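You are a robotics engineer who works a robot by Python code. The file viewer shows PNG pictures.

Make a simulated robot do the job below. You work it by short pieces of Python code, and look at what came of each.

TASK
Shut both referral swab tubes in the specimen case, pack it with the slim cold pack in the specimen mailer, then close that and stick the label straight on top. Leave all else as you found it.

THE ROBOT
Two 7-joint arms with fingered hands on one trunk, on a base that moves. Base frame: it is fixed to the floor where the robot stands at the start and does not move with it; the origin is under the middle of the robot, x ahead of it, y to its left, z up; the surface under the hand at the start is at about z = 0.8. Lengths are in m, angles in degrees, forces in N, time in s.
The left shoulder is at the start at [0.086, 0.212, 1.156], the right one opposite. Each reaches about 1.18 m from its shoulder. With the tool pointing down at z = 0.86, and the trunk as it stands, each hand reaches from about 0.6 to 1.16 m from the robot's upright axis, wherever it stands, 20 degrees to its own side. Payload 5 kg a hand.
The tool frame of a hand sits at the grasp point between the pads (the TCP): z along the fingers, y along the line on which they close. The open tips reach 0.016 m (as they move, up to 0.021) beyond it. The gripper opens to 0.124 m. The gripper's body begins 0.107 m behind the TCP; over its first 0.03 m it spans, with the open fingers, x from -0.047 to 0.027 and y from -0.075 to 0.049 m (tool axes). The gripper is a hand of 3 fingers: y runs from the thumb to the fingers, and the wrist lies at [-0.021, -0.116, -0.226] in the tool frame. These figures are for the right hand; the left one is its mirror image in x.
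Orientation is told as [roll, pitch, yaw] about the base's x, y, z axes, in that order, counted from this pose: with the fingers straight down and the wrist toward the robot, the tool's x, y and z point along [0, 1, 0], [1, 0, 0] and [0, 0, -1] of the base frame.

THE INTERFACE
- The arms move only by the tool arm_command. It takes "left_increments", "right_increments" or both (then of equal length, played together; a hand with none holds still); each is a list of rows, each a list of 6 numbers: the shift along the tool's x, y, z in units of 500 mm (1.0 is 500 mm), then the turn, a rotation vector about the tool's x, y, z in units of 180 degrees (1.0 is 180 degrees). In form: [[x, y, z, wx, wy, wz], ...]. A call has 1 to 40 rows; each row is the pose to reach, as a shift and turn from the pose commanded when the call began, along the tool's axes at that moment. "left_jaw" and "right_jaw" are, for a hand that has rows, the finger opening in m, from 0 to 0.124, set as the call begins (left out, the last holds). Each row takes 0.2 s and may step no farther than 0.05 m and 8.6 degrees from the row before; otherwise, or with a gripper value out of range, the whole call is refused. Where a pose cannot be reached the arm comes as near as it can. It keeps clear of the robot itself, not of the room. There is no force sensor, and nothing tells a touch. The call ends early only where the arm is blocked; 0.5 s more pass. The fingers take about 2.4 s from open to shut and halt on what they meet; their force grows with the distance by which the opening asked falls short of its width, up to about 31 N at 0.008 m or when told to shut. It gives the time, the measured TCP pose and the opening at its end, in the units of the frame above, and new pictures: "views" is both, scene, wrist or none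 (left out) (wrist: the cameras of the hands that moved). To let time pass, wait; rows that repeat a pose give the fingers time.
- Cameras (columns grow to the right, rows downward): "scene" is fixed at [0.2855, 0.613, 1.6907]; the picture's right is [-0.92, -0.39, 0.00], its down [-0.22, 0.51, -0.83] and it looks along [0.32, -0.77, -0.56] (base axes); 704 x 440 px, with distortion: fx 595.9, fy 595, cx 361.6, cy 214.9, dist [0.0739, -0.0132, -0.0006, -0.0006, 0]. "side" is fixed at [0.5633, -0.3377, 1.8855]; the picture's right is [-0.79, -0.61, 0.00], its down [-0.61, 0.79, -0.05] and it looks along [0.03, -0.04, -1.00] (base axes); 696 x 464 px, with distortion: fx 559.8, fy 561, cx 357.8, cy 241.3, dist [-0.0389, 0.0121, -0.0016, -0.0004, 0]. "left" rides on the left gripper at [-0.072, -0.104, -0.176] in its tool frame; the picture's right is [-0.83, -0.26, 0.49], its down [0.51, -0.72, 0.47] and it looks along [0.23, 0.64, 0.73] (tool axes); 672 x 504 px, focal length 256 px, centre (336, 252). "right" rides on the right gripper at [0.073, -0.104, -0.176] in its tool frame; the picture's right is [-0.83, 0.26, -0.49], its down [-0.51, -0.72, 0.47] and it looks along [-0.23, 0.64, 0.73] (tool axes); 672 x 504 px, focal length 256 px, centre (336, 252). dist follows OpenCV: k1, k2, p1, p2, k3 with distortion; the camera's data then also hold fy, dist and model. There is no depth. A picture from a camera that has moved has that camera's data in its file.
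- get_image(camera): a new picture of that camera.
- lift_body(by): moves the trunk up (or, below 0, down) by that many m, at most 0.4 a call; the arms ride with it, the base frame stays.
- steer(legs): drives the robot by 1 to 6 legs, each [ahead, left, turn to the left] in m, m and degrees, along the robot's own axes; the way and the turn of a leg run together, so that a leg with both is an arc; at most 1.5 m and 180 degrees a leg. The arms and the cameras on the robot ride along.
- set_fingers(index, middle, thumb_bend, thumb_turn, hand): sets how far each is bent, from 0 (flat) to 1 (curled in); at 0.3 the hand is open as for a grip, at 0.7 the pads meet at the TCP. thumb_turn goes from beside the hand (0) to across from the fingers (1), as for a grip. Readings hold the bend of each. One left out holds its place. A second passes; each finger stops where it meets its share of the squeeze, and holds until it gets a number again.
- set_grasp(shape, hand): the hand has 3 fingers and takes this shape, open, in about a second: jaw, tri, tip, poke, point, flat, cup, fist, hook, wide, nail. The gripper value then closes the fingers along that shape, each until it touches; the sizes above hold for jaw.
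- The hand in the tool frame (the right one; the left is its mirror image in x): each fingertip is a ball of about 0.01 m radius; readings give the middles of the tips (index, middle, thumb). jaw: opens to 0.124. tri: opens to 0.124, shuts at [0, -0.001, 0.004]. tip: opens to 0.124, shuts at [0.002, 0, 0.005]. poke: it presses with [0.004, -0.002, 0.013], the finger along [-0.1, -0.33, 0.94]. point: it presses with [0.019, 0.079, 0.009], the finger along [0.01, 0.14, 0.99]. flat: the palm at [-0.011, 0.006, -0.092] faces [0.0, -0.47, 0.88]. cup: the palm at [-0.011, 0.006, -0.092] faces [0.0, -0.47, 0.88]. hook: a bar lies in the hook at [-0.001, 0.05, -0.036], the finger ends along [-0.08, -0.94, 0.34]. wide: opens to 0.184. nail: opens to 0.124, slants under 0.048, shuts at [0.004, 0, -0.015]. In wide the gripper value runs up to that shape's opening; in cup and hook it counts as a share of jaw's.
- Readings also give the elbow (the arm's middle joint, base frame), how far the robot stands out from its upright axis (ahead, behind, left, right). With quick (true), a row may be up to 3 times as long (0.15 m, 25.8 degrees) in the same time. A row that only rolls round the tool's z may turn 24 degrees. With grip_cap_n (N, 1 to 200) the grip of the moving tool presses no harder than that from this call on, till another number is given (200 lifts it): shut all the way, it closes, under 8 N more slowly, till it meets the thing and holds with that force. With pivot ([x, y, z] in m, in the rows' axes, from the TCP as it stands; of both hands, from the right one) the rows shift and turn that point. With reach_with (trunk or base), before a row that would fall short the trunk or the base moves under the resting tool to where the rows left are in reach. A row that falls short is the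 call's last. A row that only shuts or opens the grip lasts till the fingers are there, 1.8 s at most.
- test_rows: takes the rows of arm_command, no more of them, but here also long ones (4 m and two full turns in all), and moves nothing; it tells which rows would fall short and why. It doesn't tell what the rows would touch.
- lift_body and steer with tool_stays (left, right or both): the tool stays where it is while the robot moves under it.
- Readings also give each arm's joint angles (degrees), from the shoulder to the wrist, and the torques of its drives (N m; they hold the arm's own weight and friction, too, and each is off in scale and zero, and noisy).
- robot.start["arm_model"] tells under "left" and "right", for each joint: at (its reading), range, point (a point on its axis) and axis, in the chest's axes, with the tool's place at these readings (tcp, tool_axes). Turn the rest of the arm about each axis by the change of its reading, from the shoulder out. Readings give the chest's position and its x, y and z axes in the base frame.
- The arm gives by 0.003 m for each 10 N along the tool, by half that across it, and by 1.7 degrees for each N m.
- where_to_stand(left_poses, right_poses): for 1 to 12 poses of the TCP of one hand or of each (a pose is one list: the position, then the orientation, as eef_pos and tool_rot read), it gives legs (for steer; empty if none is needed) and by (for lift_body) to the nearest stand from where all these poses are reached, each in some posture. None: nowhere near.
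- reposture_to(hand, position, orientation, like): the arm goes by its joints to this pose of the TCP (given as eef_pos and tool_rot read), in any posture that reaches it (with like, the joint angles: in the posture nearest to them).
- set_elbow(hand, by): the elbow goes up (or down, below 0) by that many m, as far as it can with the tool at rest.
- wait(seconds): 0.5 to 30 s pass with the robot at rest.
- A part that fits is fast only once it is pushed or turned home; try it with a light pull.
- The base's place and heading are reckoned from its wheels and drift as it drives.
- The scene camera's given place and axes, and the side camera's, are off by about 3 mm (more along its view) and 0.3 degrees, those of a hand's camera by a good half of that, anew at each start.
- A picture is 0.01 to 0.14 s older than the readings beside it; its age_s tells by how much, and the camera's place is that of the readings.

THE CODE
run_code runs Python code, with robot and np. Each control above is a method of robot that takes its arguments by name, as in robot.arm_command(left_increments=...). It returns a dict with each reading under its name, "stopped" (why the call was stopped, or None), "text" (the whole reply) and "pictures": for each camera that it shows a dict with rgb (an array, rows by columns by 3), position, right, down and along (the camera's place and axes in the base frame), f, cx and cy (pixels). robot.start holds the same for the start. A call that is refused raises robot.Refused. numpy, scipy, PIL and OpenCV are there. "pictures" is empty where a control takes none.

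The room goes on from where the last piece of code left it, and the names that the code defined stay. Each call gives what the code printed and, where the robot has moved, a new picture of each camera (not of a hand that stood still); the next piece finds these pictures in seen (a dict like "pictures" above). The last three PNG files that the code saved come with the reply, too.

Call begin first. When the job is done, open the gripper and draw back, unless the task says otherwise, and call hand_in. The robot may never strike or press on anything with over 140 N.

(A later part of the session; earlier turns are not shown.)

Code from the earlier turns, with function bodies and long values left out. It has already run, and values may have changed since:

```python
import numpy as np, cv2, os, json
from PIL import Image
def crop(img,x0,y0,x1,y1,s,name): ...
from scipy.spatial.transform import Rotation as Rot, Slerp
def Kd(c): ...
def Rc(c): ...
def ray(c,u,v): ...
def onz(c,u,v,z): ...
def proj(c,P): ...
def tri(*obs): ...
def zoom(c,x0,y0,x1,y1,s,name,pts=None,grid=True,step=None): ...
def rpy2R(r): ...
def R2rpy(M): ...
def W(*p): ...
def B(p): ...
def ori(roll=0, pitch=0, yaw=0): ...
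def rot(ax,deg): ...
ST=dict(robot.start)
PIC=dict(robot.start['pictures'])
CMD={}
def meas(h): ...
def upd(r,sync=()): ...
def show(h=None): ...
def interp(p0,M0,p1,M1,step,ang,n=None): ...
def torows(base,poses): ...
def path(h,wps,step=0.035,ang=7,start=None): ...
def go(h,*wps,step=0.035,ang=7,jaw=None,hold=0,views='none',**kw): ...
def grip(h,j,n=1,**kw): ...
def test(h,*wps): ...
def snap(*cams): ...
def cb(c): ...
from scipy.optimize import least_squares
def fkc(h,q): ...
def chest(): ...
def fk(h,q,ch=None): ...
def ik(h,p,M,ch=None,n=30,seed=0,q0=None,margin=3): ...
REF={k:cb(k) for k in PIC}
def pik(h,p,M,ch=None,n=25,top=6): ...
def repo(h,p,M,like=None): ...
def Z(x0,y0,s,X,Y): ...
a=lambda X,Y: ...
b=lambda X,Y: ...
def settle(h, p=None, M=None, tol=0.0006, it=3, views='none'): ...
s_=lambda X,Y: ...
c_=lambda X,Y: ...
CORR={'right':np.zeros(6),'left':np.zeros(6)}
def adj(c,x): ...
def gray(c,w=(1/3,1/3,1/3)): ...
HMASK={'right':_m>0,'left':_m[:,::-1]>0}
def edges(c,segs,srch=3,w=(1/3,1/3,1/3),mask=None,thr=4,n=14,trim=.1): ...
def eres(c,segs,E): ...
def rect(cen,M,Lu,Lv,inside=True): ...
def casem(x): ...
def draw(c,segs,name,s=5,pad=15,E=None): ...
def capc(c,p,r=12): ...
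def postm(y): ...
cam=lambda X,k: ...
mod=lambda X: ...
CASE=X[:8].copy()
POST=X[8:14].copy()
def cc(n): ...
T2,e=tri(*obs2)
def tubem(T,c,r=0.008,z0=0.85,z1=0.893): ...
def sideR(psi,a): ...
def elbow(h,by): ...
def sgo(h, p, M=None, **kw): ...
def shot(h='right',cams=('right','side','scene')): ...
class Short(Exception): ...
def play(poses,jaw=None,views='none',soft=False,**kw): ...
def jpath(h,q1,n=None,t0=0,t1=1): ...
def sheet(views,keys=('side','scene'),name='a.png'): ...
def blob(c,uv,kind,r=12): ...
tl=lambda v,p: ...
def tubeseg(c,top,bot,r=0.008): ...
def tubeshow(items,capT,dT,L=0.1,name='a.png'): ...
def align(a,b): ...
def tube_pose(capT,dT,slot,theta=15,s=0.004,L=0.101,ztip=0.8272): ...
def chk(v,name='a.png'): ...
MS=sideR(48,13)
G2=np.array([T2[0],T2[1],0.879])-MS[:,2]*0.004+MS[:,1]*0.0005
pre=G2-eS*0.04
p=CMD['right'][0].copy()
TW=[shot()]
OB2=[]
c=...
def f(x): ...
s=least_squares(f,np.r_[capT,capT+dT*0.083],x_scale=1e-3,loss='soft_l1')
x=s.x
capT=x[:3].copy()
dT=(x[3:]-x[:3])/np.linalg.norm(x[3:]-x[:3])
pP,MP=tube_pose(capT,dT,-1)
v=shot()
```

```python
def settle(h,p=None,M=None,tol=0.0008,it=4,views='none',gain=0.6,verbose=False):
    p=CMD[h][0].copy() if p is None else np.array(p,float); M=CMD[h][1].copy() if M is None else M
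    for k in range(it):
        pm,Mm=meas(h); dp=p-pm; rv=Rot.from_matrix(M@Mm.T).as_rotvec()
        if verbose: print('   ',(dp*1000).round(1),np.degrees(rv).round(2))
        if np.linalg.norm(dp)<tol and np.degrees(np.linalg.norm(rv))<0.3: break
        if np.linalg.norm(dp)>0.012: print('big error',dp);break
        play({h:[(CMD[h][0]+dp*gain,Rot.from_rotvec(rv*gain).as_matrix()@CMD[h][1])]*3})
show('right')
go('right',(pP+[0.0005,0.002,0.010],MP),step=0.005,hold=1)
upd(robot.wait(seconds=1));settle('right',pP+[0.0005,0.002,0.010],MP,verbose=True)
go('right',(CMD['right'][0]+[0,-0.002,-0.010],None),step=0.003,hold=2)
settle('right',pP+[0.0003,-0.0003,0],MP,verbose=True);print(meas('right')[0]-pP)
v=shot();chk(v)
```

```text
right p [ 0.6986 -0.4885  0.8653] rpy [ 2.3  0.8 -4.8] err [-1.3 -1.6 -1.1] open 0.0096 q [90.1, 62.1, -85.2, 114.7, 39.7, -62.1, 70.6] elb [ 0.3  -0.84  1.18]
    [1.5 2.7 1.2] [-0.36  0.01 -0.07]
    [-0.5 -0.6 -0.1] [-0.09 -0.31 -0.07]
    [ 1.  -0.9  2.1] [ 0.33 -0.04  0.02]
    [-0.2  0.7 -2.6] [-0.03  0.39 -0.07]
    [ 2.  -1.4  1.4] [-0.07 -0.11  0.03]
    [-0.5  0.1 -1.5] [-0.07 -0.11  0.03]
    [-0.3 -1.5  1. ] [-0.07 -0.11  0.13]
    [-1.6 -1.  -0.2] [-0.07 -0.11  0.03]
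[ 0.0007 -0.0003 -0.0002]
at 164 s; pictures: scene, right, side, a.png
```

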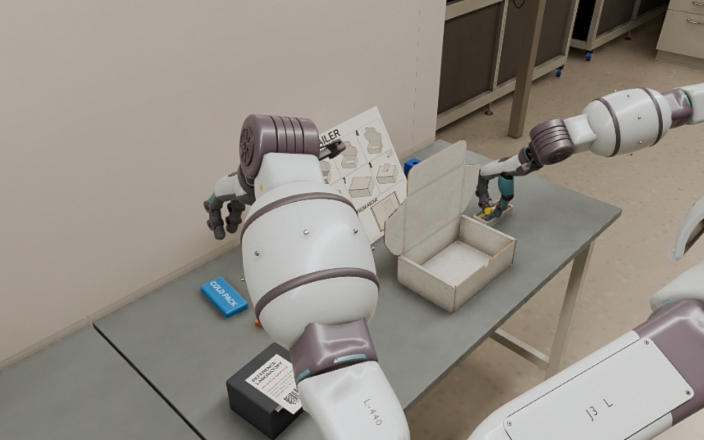

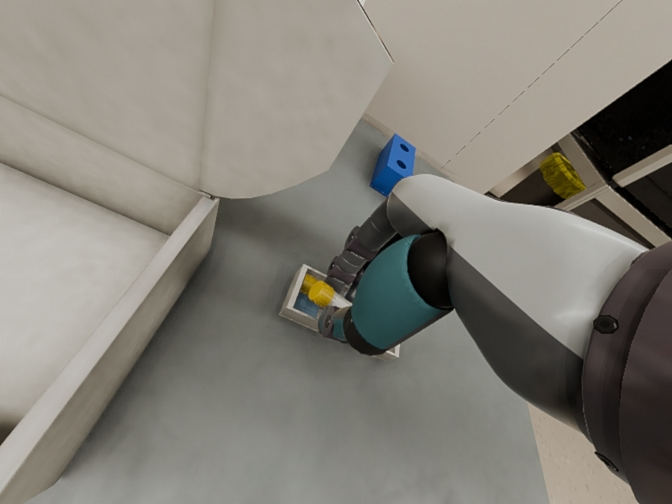

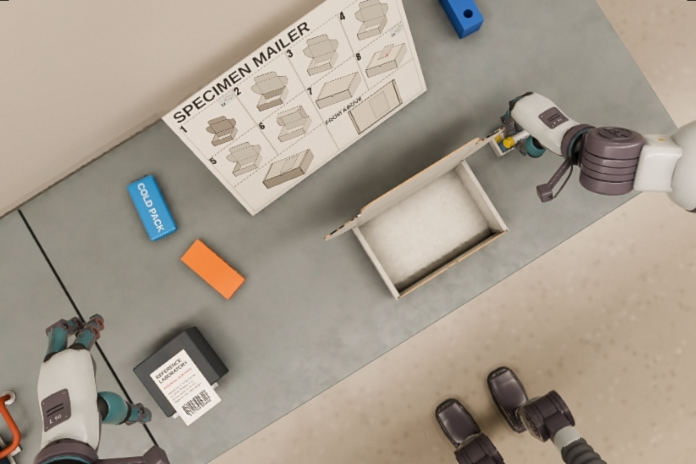

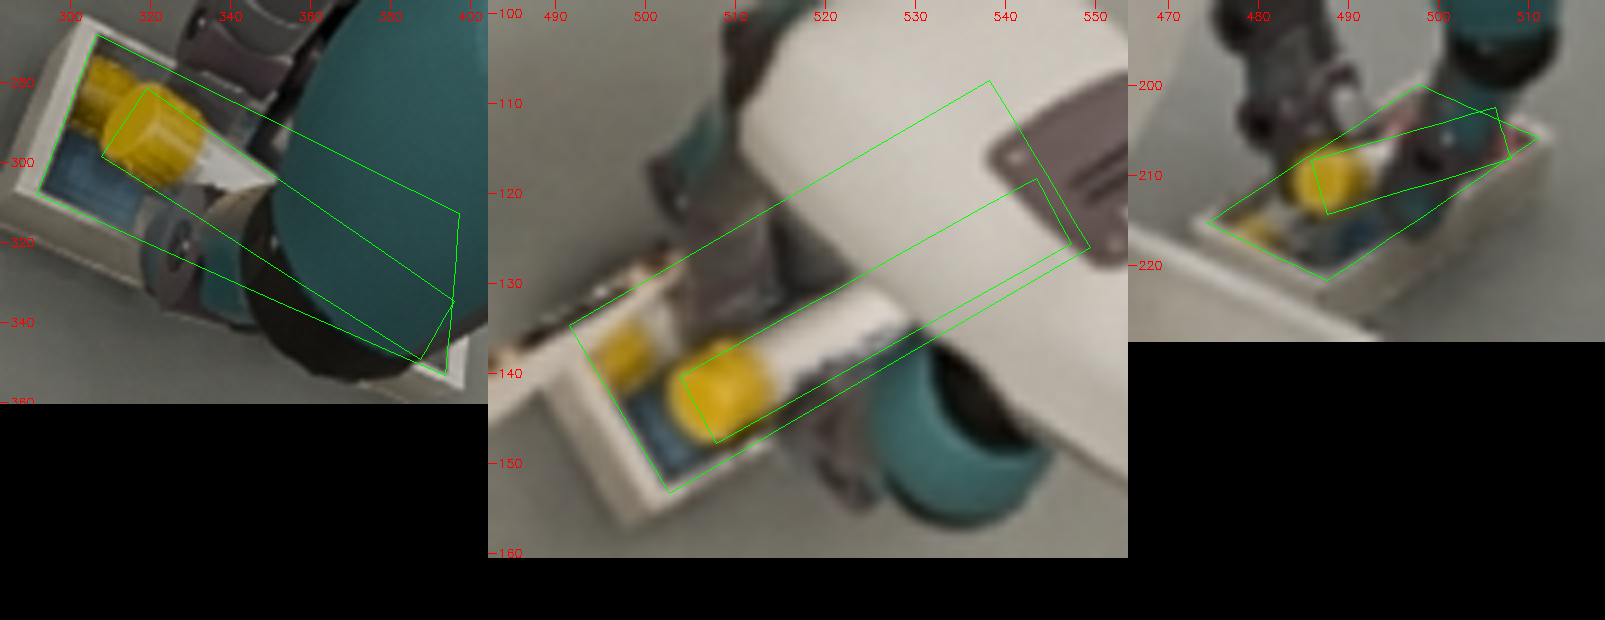

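```python
grip('right',0.03,n=3)
go('right',(CMD['right'][0]+[0,0,0.03],None),step=0.01)
go('right',([0.74,-0.60,0.90],ori(10,5,10)),step=0.03)
v=shot();c=adj(v['right'],CORR['right']);draw(c,casem(CASE)[:4],'a.png',s=7);
```

```text
at 169 s; pictures: scene, right, side, a.png
```

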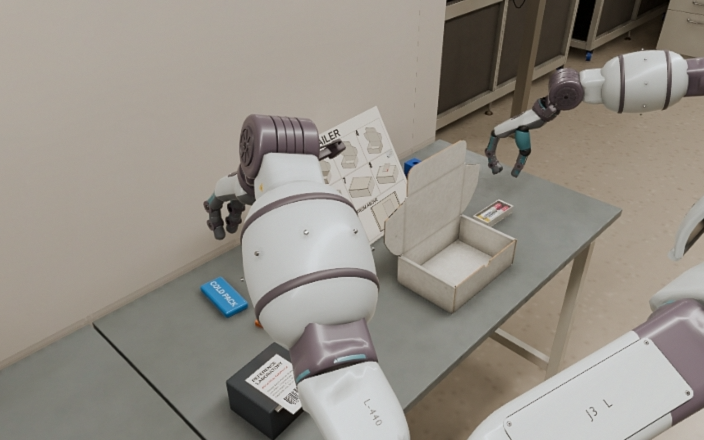

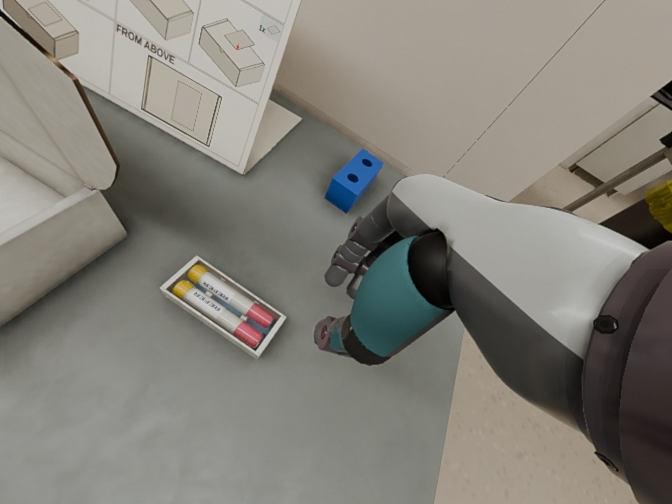

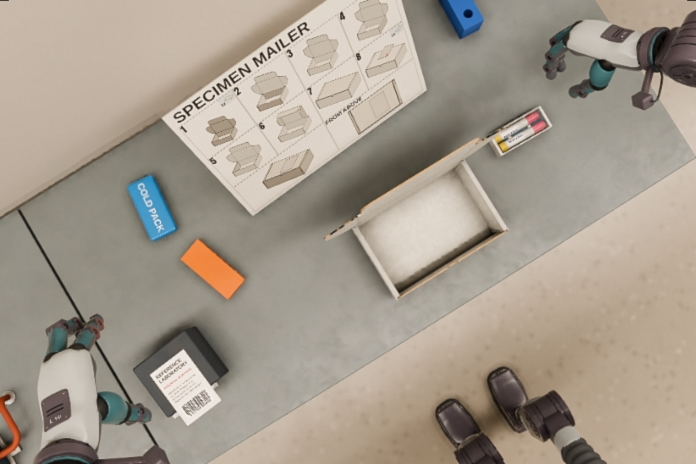

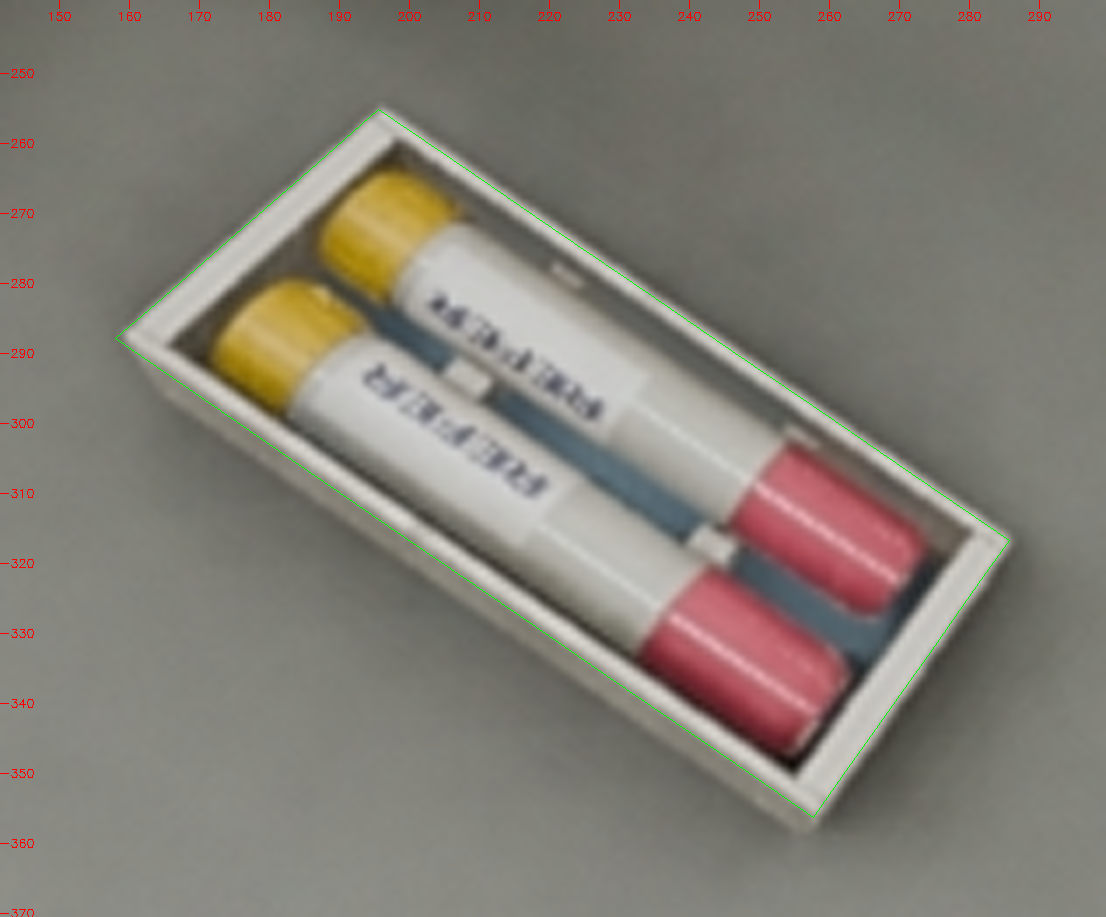

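```python
go('right',([0.70,-0.68,1.0],ori(10,0,10)))
lp=[([0.80,0.24,0.96],ori(0,0,-10)),([0.86,0.20,0.91],ori(0,10,-45)),([0.84,0.10,0.90],ori(0,0,-75)),([0.80,0.20,0.93],ori(-10,-15,-60)),([0.86,0.22,0.90],ori(0,15,0)),([0.86,0.16,0.95],ori(10,0,25))]
for p_,M_ in lp:
    print(np.array([p_+M_@np.array(x) for x in([-0.073,-0.104,-0.176],[0.021,-0.116,-0.226],[0,0.09,0],[0,-0.08,0])]).round(3).tolist())
test('left',*lp)
c=cb('left');
print('label',tri((adj(REF['side'],CORR['side']),*Z(110,160,4,295,757)),(adj(REF['scene'],CORR['scene']),276,354)))
elbow('left',0.12)
```

```text
[[0.685, 0.186, 1.136], [0.689, 0.281, 1.186], [0.889, 0.224, 0.96], [0.721, 0.254, 0.96]]
[[0.758, 0.199, 1.101], [0.822, 0.268, 1.153], [0.923, 0.137, 0.894], [0.804, 0.256, 0.924]]
[[0.743, 0.182, 1.076], [0.83, 0.217, 1.126], [0.863, 0.013, 0.9], [0.819, 0.177, 0.9]]
[[0.69, 0.308, 1.083], [0.768, 0.376, 1.111], [0.843, 0.125, 0.953], [0.761, 0.267, 0.909]]
[[0.805, 0.147, 1.097], [0.806, 0.241, 1.148], [0.947, 0.22, 0.877], [0.783, 0.22, 0.921]]
[[0.809, 0.023, 1.111], [0.763, 0.094, 1.176], [0.942, 0.198, 0.95], [0.787, 0.126, 0.95]]
every row is in reach
left fingertips at the last pose, as now bent (base frame): [[0.931, -0.163, 0.94], [0.931, -0.138, 0.944], [0.788, -0.164, 0.944]]
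label (array([0.6872, 0.239 , 0.881 ]), array([0.0019, 0.0019]))
left p [0.6977 0.2496 1.118 ] rpy [-0.  -0.1  0.1] err [ 0.5 -0.9 -4.3] open 0.1235 q [112.8, 79.4, -80.5, 109.0, 73.6, -66.1, 32.4] elb [0.18 0.45 1.28]
at 173 s; pictures: scene, right, side
```

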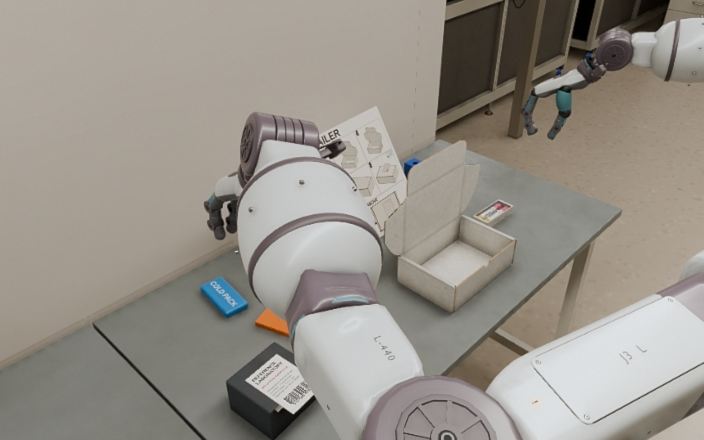

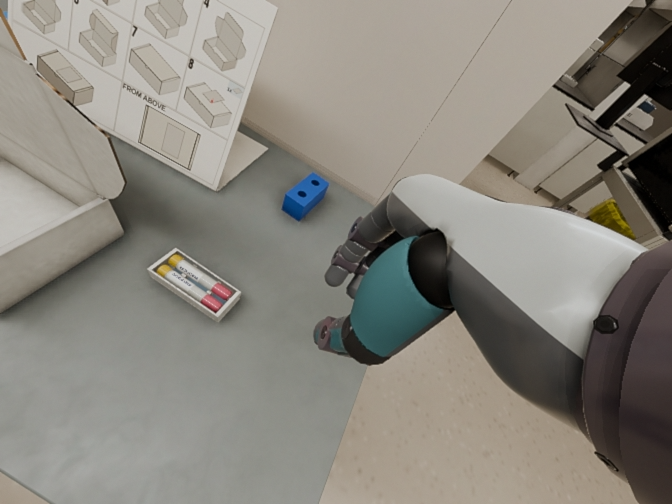

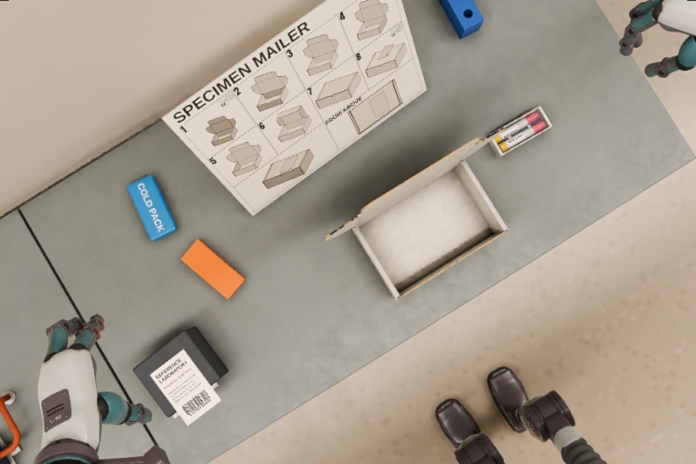

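```python
lp[2]=([0.82,0.15,0.90],ori(0,0,-75))
CL=[]
for p_,M_ in lp:
    go('left',(p_,M_),hold=2);upd(robot.wait(seconds=0.7));snap('left');CL.append(cb('left'));print(B(ST['left_elbow']).round(2),ST['left_joint angles'])
im=np.vstack([np.hstack([c['rgb'] for c in CL[:3]]),np.hstack([c['rgb'] for c in CL[3:]])])
Image.fromarray(cv2.resize(im,None,fx=.75,fy=.75,interpolation=cv2.INTER_AREA)).save('a.png')
```

```text
[0.27 0.42 1.23] [101.3, 67.8, -84.6, 91.2, 74.3, -48.6, 18.0]
[0.39 0.34 1.2 ] [100.1, 50.2, -82.2, 64.4, 99.1, -61.4, -36.1]
[0.38 0.34 1.17] [93.9, 50.6, -74.9, 65.8, 113.5, -68.6, -69.5]
[0.33 0.37 1.16] [86.9, 56.4, -66.8, 62.9, 129.1, -67.2, -67.6]
[0.38 0.35 1.23] [104.4, 51.4, -91.9, 69.7, 80.0, -59.0, 21.5]
[0.4  0.33 1.25] [110.8, 49.4, -98.6, 87.1, 50.0, -73.0, 69.2]
at 189 s; pictures: scene, left, side, a.png
```

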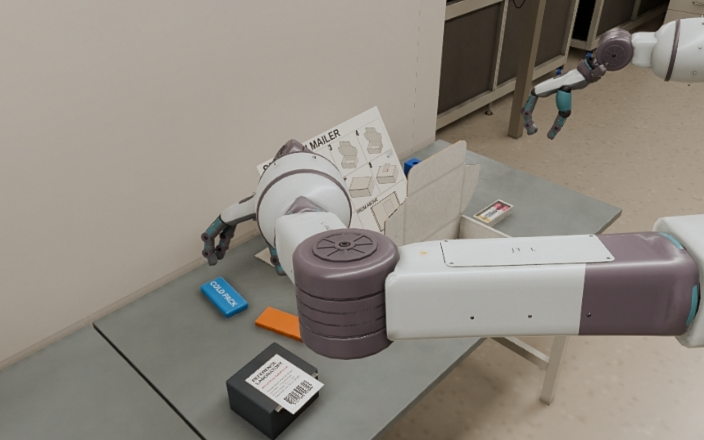

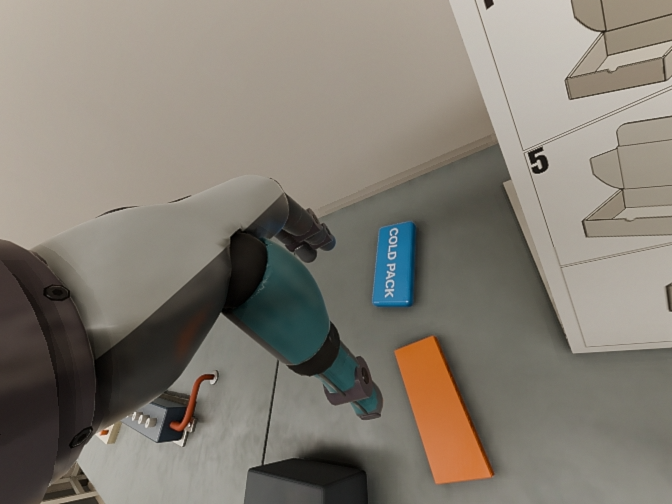

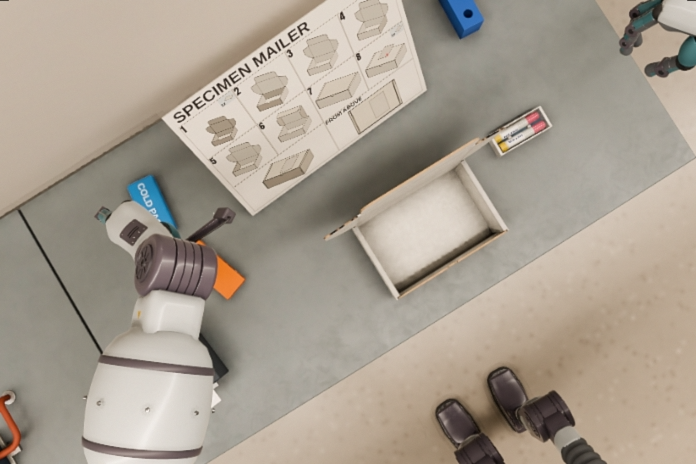

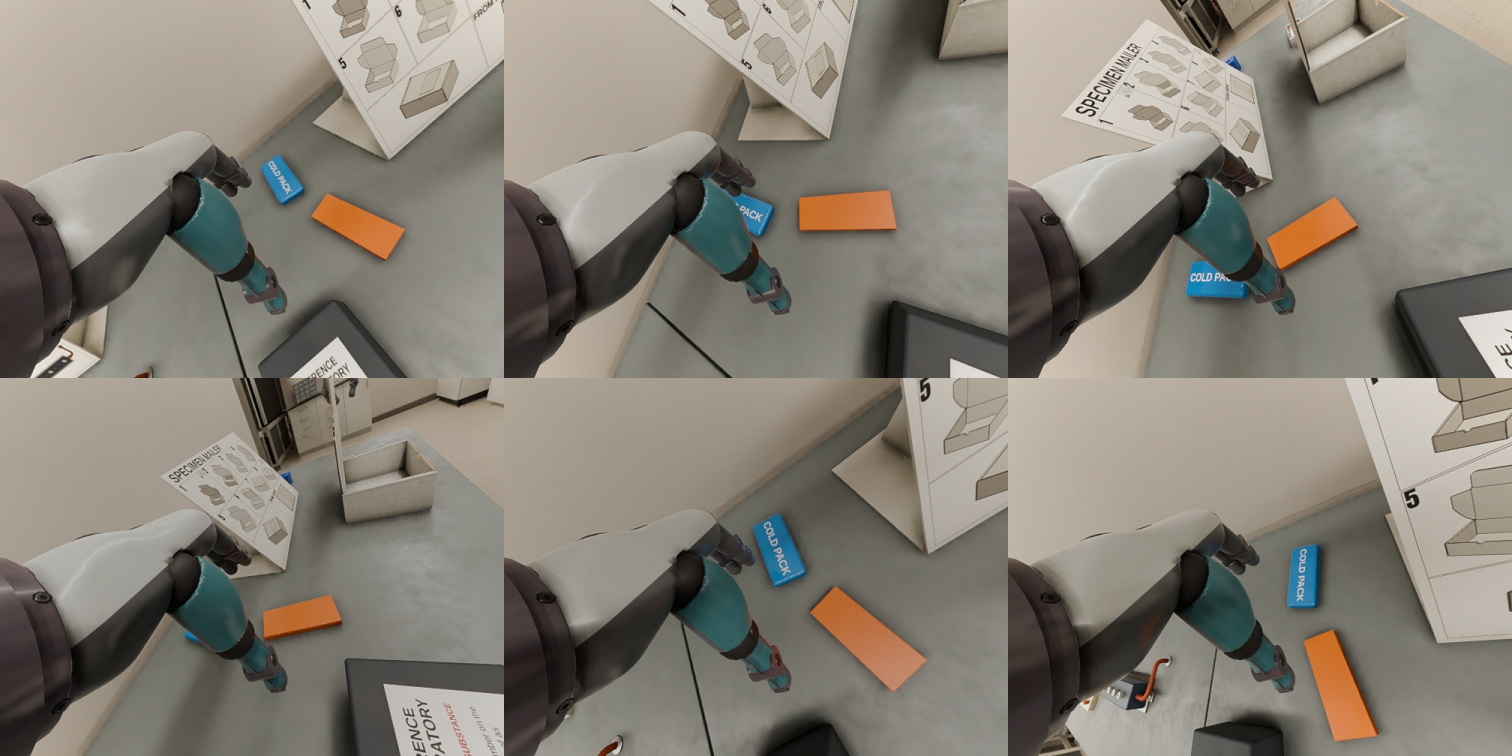

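```python
cs_=[tri((CL[5],395,351),(CL[4],409,310),(CL[1],393,263)),tri((CL[5],433,336),(CL[4],443,277),(CL[1],394,306)),tri((CL[5],436,483),(CL[4],521,418))]
print(cs_)
pl,_=tri((CL[5],572,353),(CL[4],563,234),(CL[0],519,213));print(pl,_)
def lidm(x): return rect(np.array(x[:3]),rot('z',x[3]),x[4],x[5])
def postl(y):
    c=np.array(y[:3]);M=Rot.from_euler('ZYX',[y[3],y[4],y[5]],degrees=True).as_matrix()
    a=c+M@[0,-.30,0];b=c+M@[0,0,.25];m=c+M@[0,-.1,.1]
    return [(c,a,m),(c,b,m)]
N=len(CL)
X=np.r_[0.795,0.133,0.813,17.5,0.122,0.052,pl,POST[3:6],np.zeros(6),np.zeros(6*N)]
scl=np.r_[1e-3,1e-3,1e-3,.3,1e-3,1e-3,1e-3,1e-3,1e-3,.3,.3,.3,np.tile([1,1,1,.1,.1,.1],N+1)]
cam=lambda X,k:adj(adj(CL[k],X[12:18]),X[18+6*k:24+6*k])
mod=lambda X:lidm(X[:6])+postl(X[6:12])
for sr in [7,4,2,1.5]:
    Es=[edges(cam(X,k),mod(X),sr,w=(1,0,0),mask=HMASK['left'],thr=6) for k in range(N)]
    f=lambda X:np.r_[np.concatenate([eres(cam(X,k),mod(X),Es[k]) for k in range(N)])/.7,X[12:15]/1.7,X[15:18]/.2,X[18:]/np.tile([.6,.6,.6,.1,.1,.1],N)]
    s=least_squares(f,X,x_scale=scl,loss='soft_l1',f_scale=1.5,max_nfev=15);X=s.x
print(X[:12],X[12:18]);print(X[18:].reshape(-1,6).round(2))
print([ (len(Es[k]),float(round(np.sqrt(np.mean(eres(cam(X,k),mod(X),Es[k])**2)),2))) for k in range(N)])
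print(np.sqrt(np.diag(np.linalg.inv(s.jac.T@s.jac)))[:18])
lo=X[:6].copy();lo[2]=0.802
draw(cam(X,3),lidm(X)+lidm(lo),'a.png',s=8);draw(cam(X,5),lidm(X)+lidm(lo),'b.png',s=5);
```

```text
[(array([0.833 , 0.152 , 0.8761]), array([0.0087, 0.0166, 0.0091])), (array([0.8624, 0.1483, 0.7505]), array([0.0031, 0.0238, 0.0221])), (array([0.7259, 0.1371, 0.8132]), array([0.0006, 0.0006]))]
[0.8401 0.016  0.8046] [0.0005 0.0009 0.0007]
[ 0.7889  0.1334  0.8114 18.6558  0.1211  0.0511  0.8377  0.0149  0.8045  4.7411 30.0591 -0.0824] [-0.0304  0.896  -1.2038 -0.0641  0.1791  0.0307]
[[ 0.51  0.12 -0.11  0.01  0.06  0.06]
 [-0.06  0.32 -0.26 -0.05  0.03 -0.01]
 [-0.24 -0.39 -0.1   0.05 -0.03 -0.03]
 [ 0.05  0.49  0.18 -0.04  0.02  0.03]
 [ 0.07 -0.56  0.01  0.01 -0.   -0.07]
 [-0.29  0.08  0.14  0.   -0.03  0.03]]
[(81, 0.24), (84, 0.19), (66, 0.09), (78, 0.18), (71, 0.14), (70, 0.24)]
[0.0007 0.0007 0.0016 0.2202 0.0007 0.0003 0.0009 0.0012 0.0019 0.3777 0.2435 0.3225 1.063  1.0139 1.5061 0.142  0.139  0.1635]
at 189 s; pictures: a.png, b.png
```

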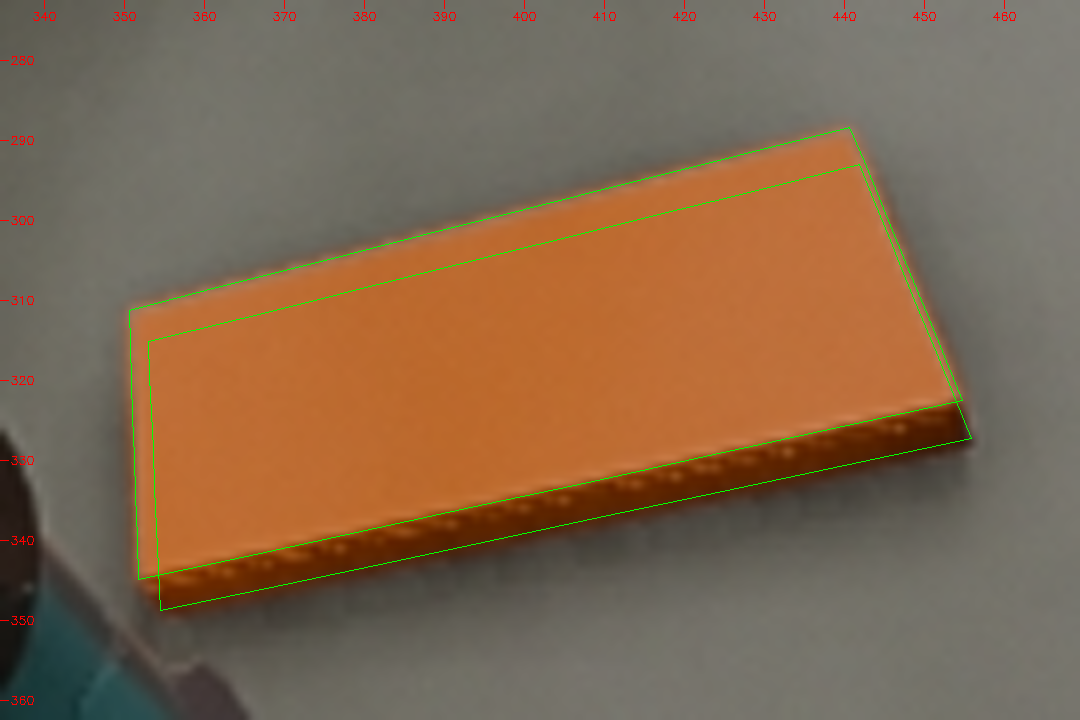

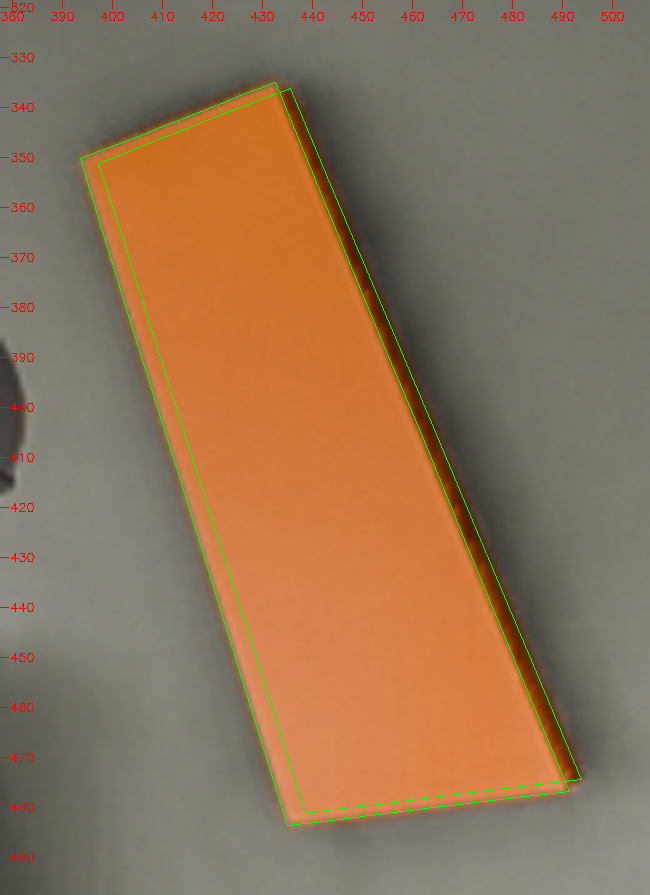

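```python
CORR['left']=X[12:18].copy();LID=X[:6].copy()
sd0=adj(REF['side'],CORR['side'])
for n,(X_,Y_,z) in dict(b1=(343,667,.801),b2=(475,845,.801),t1=(300,685,.876),t2=(425,880,.876),t3=(235,1028,.876),l1=(295,757,.878),l2=(160,858,.878),l3=(310,1063,.878),l4=(443,962,.878)).items(): print(n,onz(sd0,*Z(110,160,4,X_,Y_),z))
ML=ori(0,0,LID[3]-90)
go('left',([0.80,0.15,0.93],ML),jaw=0.072)
sgo('left',[LID[0],LID[1],0.835],ML,step=0.02)
print(ST['left_fingertips'])
snap('left');c=cc('left');draw(c,lidm(LID),'a.png',s=5,pad=30);
```

```text
b1 [0.717  0.2256 0.801 ]
b2 [0.6099 0.2148 0.801 ]
t1 [0.7155 0.2234 0.876 ]
t2 [0.6108 0.22   0.876 ]
t3 [0.5986 0.3285 0.876 ]
l1 [0.6888 0.2414 0.878 ]
l2 [0.6817 0.3176 0.878 ]
l3 [0.5677 0.3065 0.878 ]
l4 [0.5753 0.2313 0.878 ]
left at [0.7875 0.136  0.8344] off [-1.4  2.6 -0.6] deg 0.26 elb [0.36 0.36 1.18] q [95.2, 53.7, -87.9, 72.2, 118.6, -55.4, -67.4]
[[-0.008, 0.0453, 0.0046], [0.0154, 0.0448, 0.0044], [0.0002, -0.0457, 0.003]]
at 198 s; pictures: scene, left, side, a.png
```

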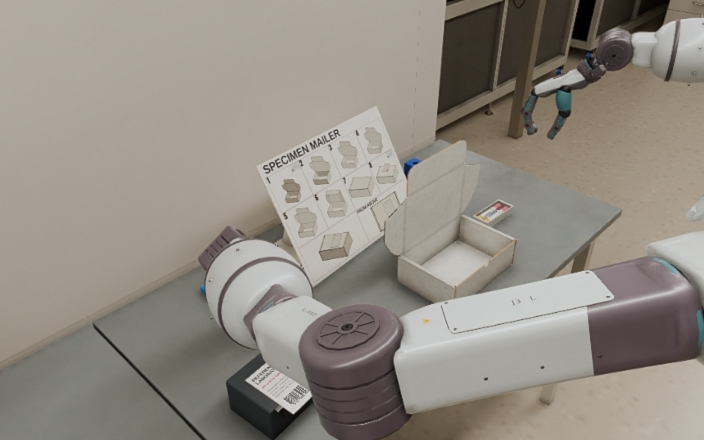

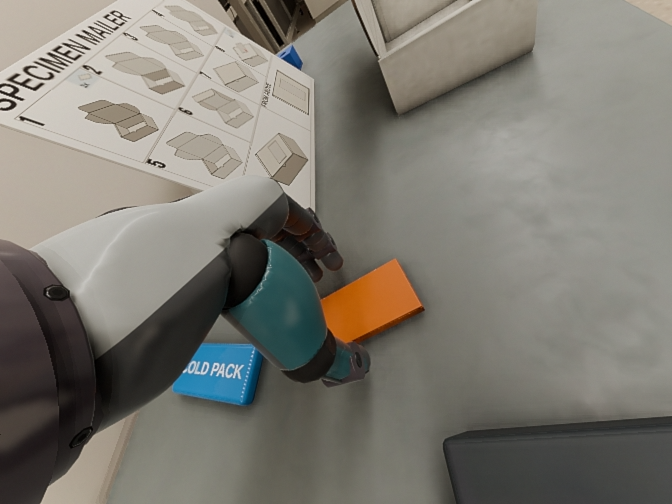

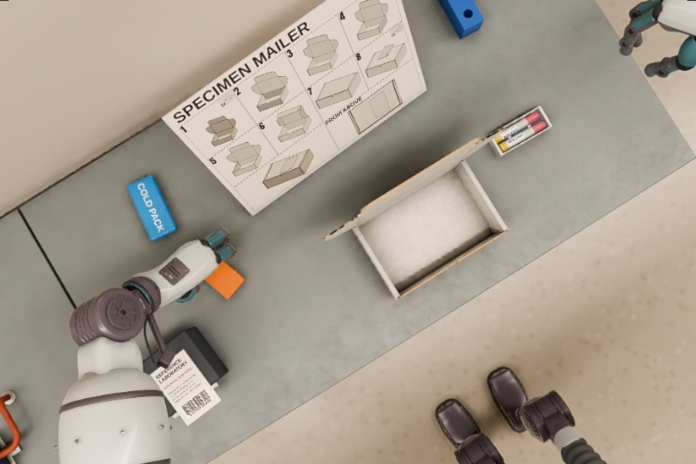

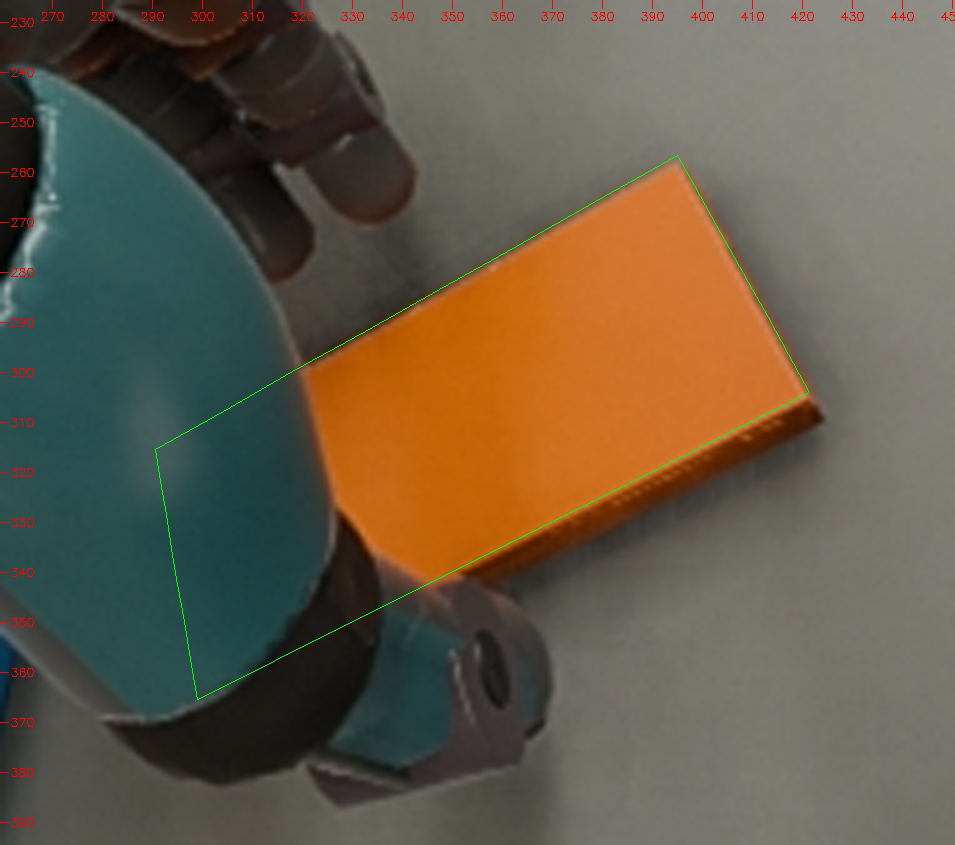

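```python
def jac(h):
    q=np.array(ST[h+'_joint angles']);p0,M0,_=fk(h,q);J=np.zeros((6,7))
    for i in range(7):
        dq=q.copy();dq[i]+=0.1;p1,M1,_=fk(h,dq);J[:3,i]=(p1-p0)/np.radians(.1);J[3:,i]=Rot.from_matrix(M1@M0.T).as_rotvec()/np.radians(.1)
    return J
def tq(h): return np.array(ST[h+'_joint torques'])
def force(h,t0):
    J=jac(h)[:3];w=np.array([1,1,1.5,1.5,4,4,4.]);return -np.linalg.lstsq(J.T*w[:,None],(tq(h)-t0)*w,rcond=None)[0]
pg=np.array([LID[0],LID[1],0.822])
go('left',(pg,ML),step=0.005,hold=2);t0=tq('left');print(meas('left')[0]-pg,t0)
for z in(0.819,0.817,0.8155,0.814):
    go('left',([pg[0],pg[1],z],ML),hold=2);print(z,(meas('left')[0]-CMD['left'][0])*1000,force('left',t0).round(1),tq('left'),ST['left_fingertips'])
```

```text
[-0.0022 -0.0017 -0.0022] [33.07 11.59 19.36  3.38  0.56  0.25  0.04]
0.819 [-0.9593 -1.9115 -2.4   ] [-0.4  0.9  2.1] [32.43  9.88 18.26  3.31  0.41  0.22  0.23] [[-0.008, 0.0453, 0.0046], [0.0154, 0.0448, 0.0044], [0.0002, -0.0457, 0.003]]
0.817 [-1.5402 -0.9562 -0.7   ] [-0.9  1.2  5.4] [31.34  8.9  16.28  2.85  0.11  0.21  0.2 ] [[-0.0071, 0.0446, 0.0042], [0.0154, 0.0448, 0.0044], [0.0002, -0.0457, 0.003]]
0.8155 [-1.3318 -0.662   0.9   ] [-0.2  0.6  7.6] [26.01 10.66 17.13  3.62 -0.46  0.06  0.17] [[-0.009, 0.0451, 0.005], [0.0165, 0.0463, 0.0051], [0.0005, -0.0468, 0.0043]]
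0.814 [-1.461  -0.6045  2.2   ] [1.8 0.2 9.9] [27.03 10.71 12.85  3.56 -0.62 -0.44  0.35] [[-0.0092, 0.0462, 0.0047], [0.0151, 0.0465, 0.0051], [0.0005, -0.0468, 0.0043]]
at 202 s; pictures: scene, left, side
```

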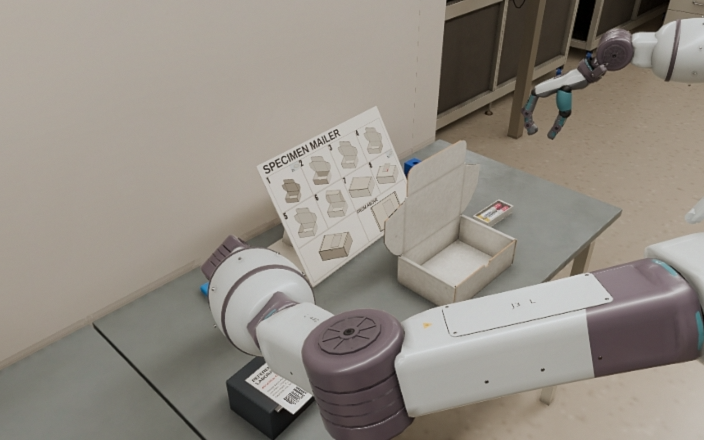

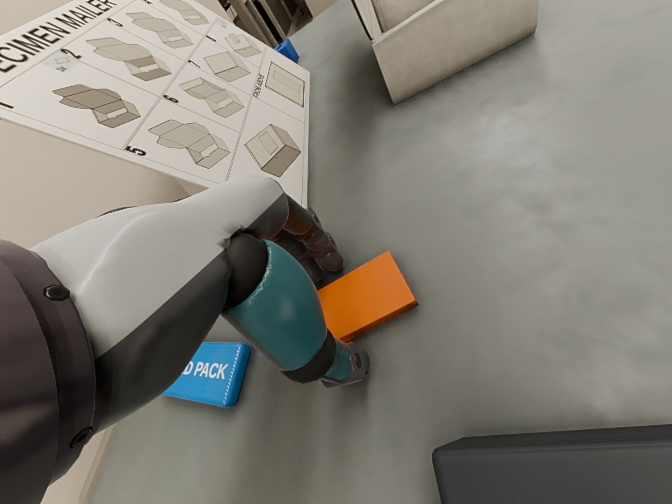

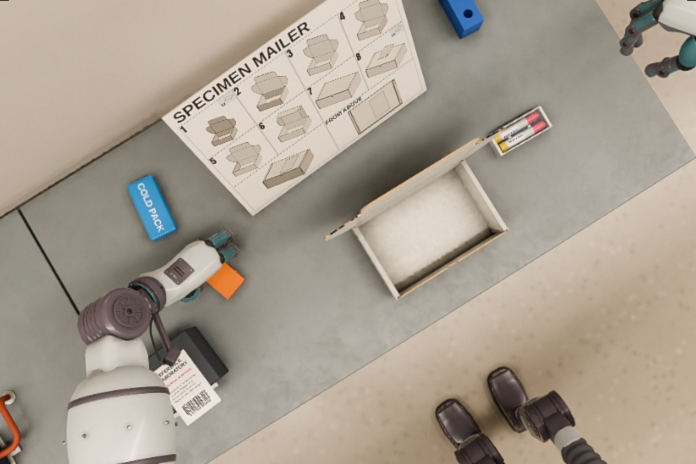

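```python
go('left',([pg[0]+0.001,pg[1]+0.001,0.8172],ML),hold=1);print(force('left',t0))
grip('left',0.0,n=3,grip_cap_n=10,views='wrist');print(ST['left_opening'],ST['left_fingertips'],force('left',t0),meas('left')[0])
c=cc('left');draw(c,lidm(LID),'a.png',s=5,pad=30);
go('left',(CMD['left'][0]+[0,0,0.03],None),step=0.006,hold=2,views='wrist');print(ST['left_opening'],ST['left_fingertips'])
zoom(PIC['left'],270,225,450,400,5,'b.png')
```

```text
[-0.2473  0.1762  6.1642]
0.053 [[-0.008, 0.0372, 0.0051], [0.0166, 0.0322, 0.0056], [0.0, -0.0379, 0.0036]] [0.1873 0.3723 5.8956] [0.7895 0.1334 0.8166]
0.0449 [[-0.009, 0.0305, 0.0048], [0.0162, 0.0304, 0.0043], [0.0002, -0.0367, 0.0027]]
at 206 s; pictures: scene, left, side, a.png, b.png
```

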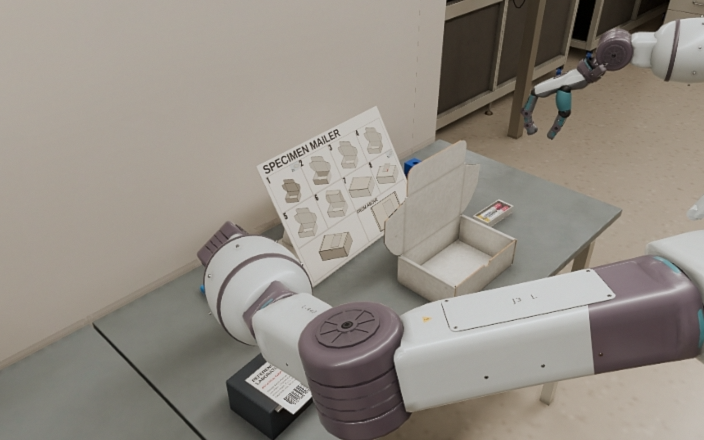

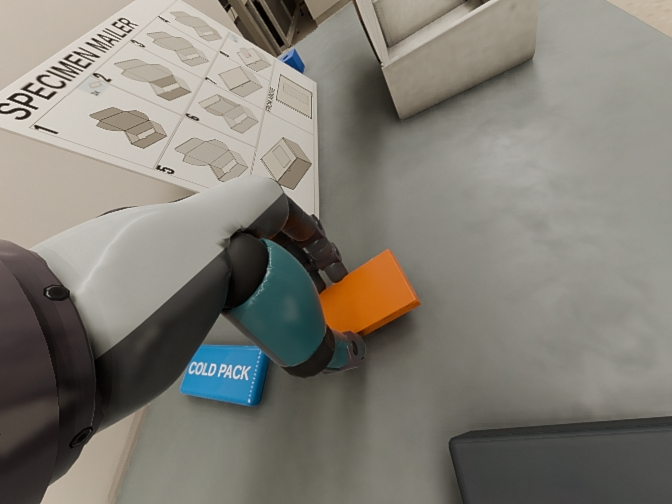

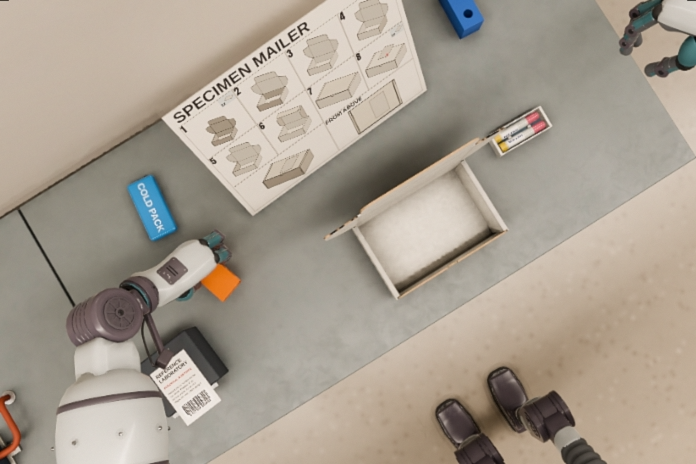

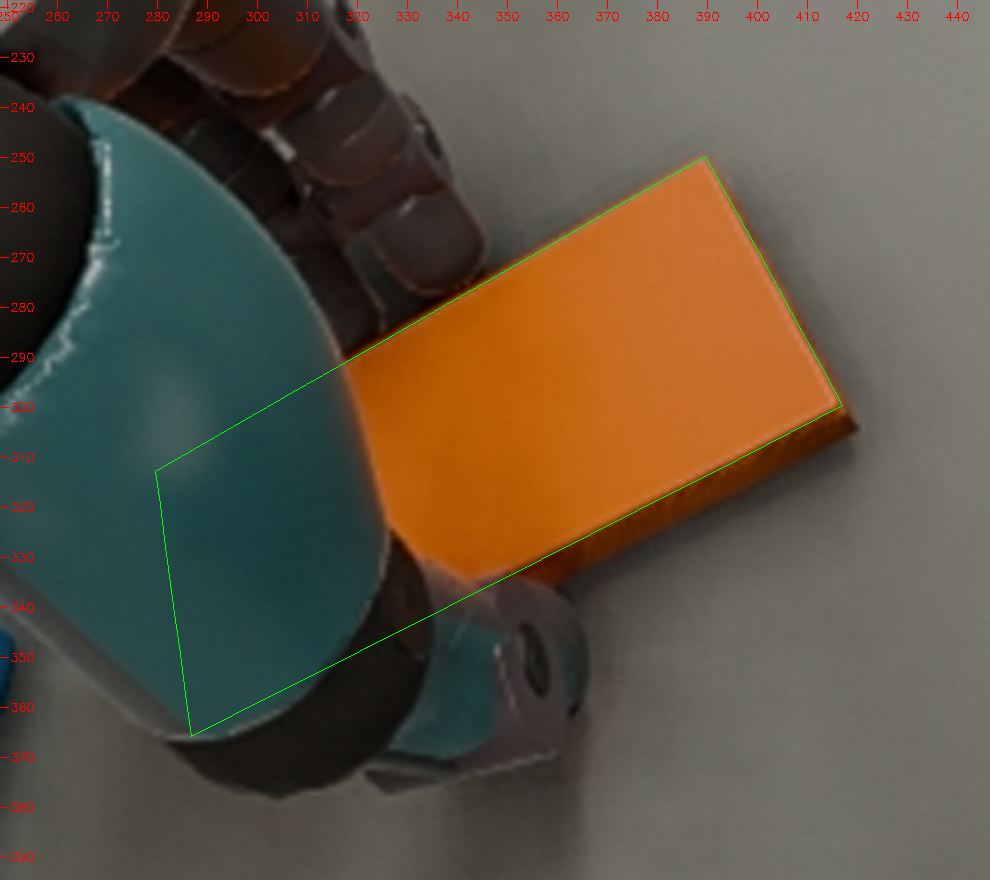

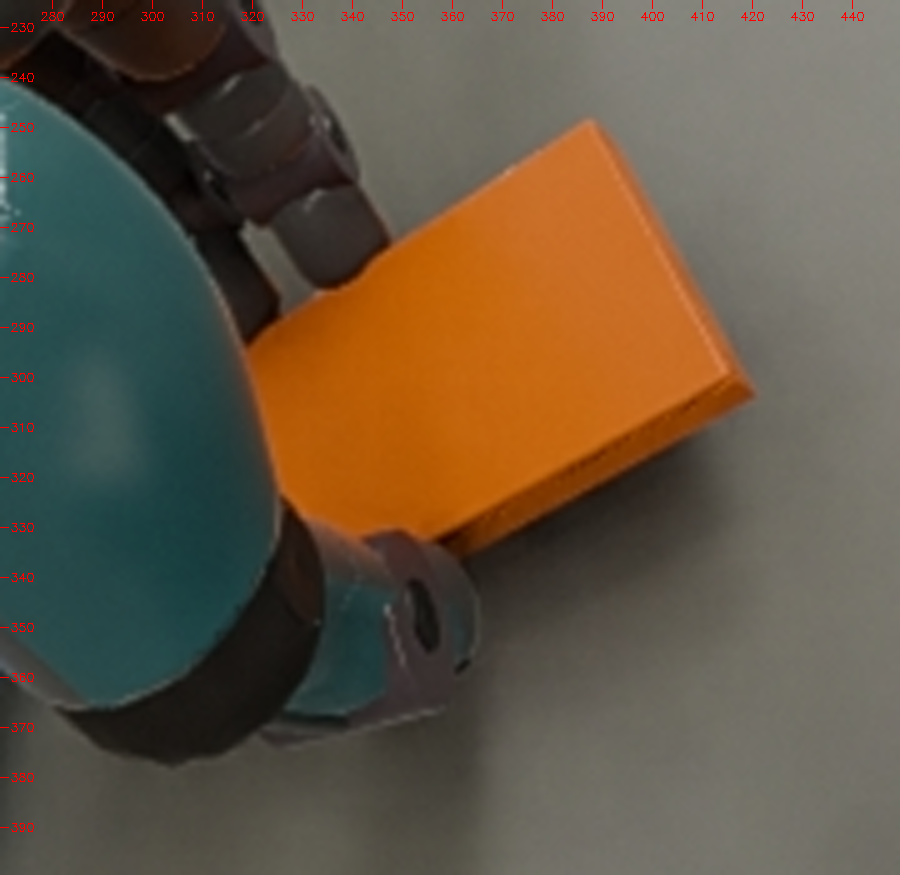

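```python
def toolcam(c,pose):
    p,M=pose;c=dict(c);c['position']=M.T@(c['position']-p)
    for k in('right','down','along'):c[k]=M.T@c[k]
    return c
LL,LW,LH=0.1213,0.0513,0.0098
def lidT(x):
    # lid in the left tool frame: x = centre of the top (3), rotation vector in deg (3); long side along tool x
    M=Rot.from_rotvec(np.radians(x[3:6])).as_matrix();c=np.array(x[:3]);P_=lambda a,b,z:c+M@np.array([a*LL/2,b*LW/2,z*LH])
    return c,M,P_
def lidfit(v,x0,name='a.png'):
    c=toolcam(adj(v['left'],CORR['left']),v['pose']);im=c['rgb'].astype(float)
    def segs(x):
        cen,M,P_=lidT(x)
        return [(P_(-1,1,0),P_(-.42,1,0),cen),(P_(-1,-1,1),P_(-.3,-1,1),cen),(P_(-1,1,1),P_(-1,-1,1),cen)],[(P_(-1,-1,0),P_(-.3,-1,0),cen)]
    x=np.array(x0,float)
    for sr in(4,2.5,1.5):
        a,b=segs(x);Ea=edges(c,a,sr,w=(1,0,-1),thr=3);Eb=edges(c,b,min(sr,2.5),w=(1,0,0),thr=3)
        f=lambda x:np.r_[eres(c,segs(x)[0],Ea)/.6,eres(c,segs(x)[1],Eb)/.6,(x-x0)/[.002,.002,.002,5,5,5]]
        s=least_squares(f,x,x_scale=[1e-3]*3+[1]*3,loss='soft_l1');x=s.x
    cen,M,P_=lidT(x);sg=[(P_(a,b,z),P_(c2,d2,z),cen) for z in(0,1) for a,b,c2,d2 in[(-1,1,1,1),(-1,-1,1,-1),(-1,1,-1,-1)]]
    draw(c,sg,name,s=6,pad=12,E=Ea+Eb);return x
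v1=shot('left',('left',));upd(robot.wait(seconds=3));v2=shot('left',('left','side'))
print(np.abs(v1['left']['rgb'].astype(float)-v2['left']['rgb'])[240:340,330:430].mean(),ST['left_opening'])
x1=lidfit(v1,[0,-0.002,0.005,0,0,0]);x2=lidfit(v2,[0,-0.002,0.005,0,0,0]);print(x1,x2)
```

```text
3.9762666666666666 0.0434
[-0.001  -0.006   0.0009  2.2651 -5.1629  0.1145] [-0.0014 -0.006   0.0015  1.1851 -4.9685 -0.0771]
at 210 s; pictures: scene, side, a.png
```

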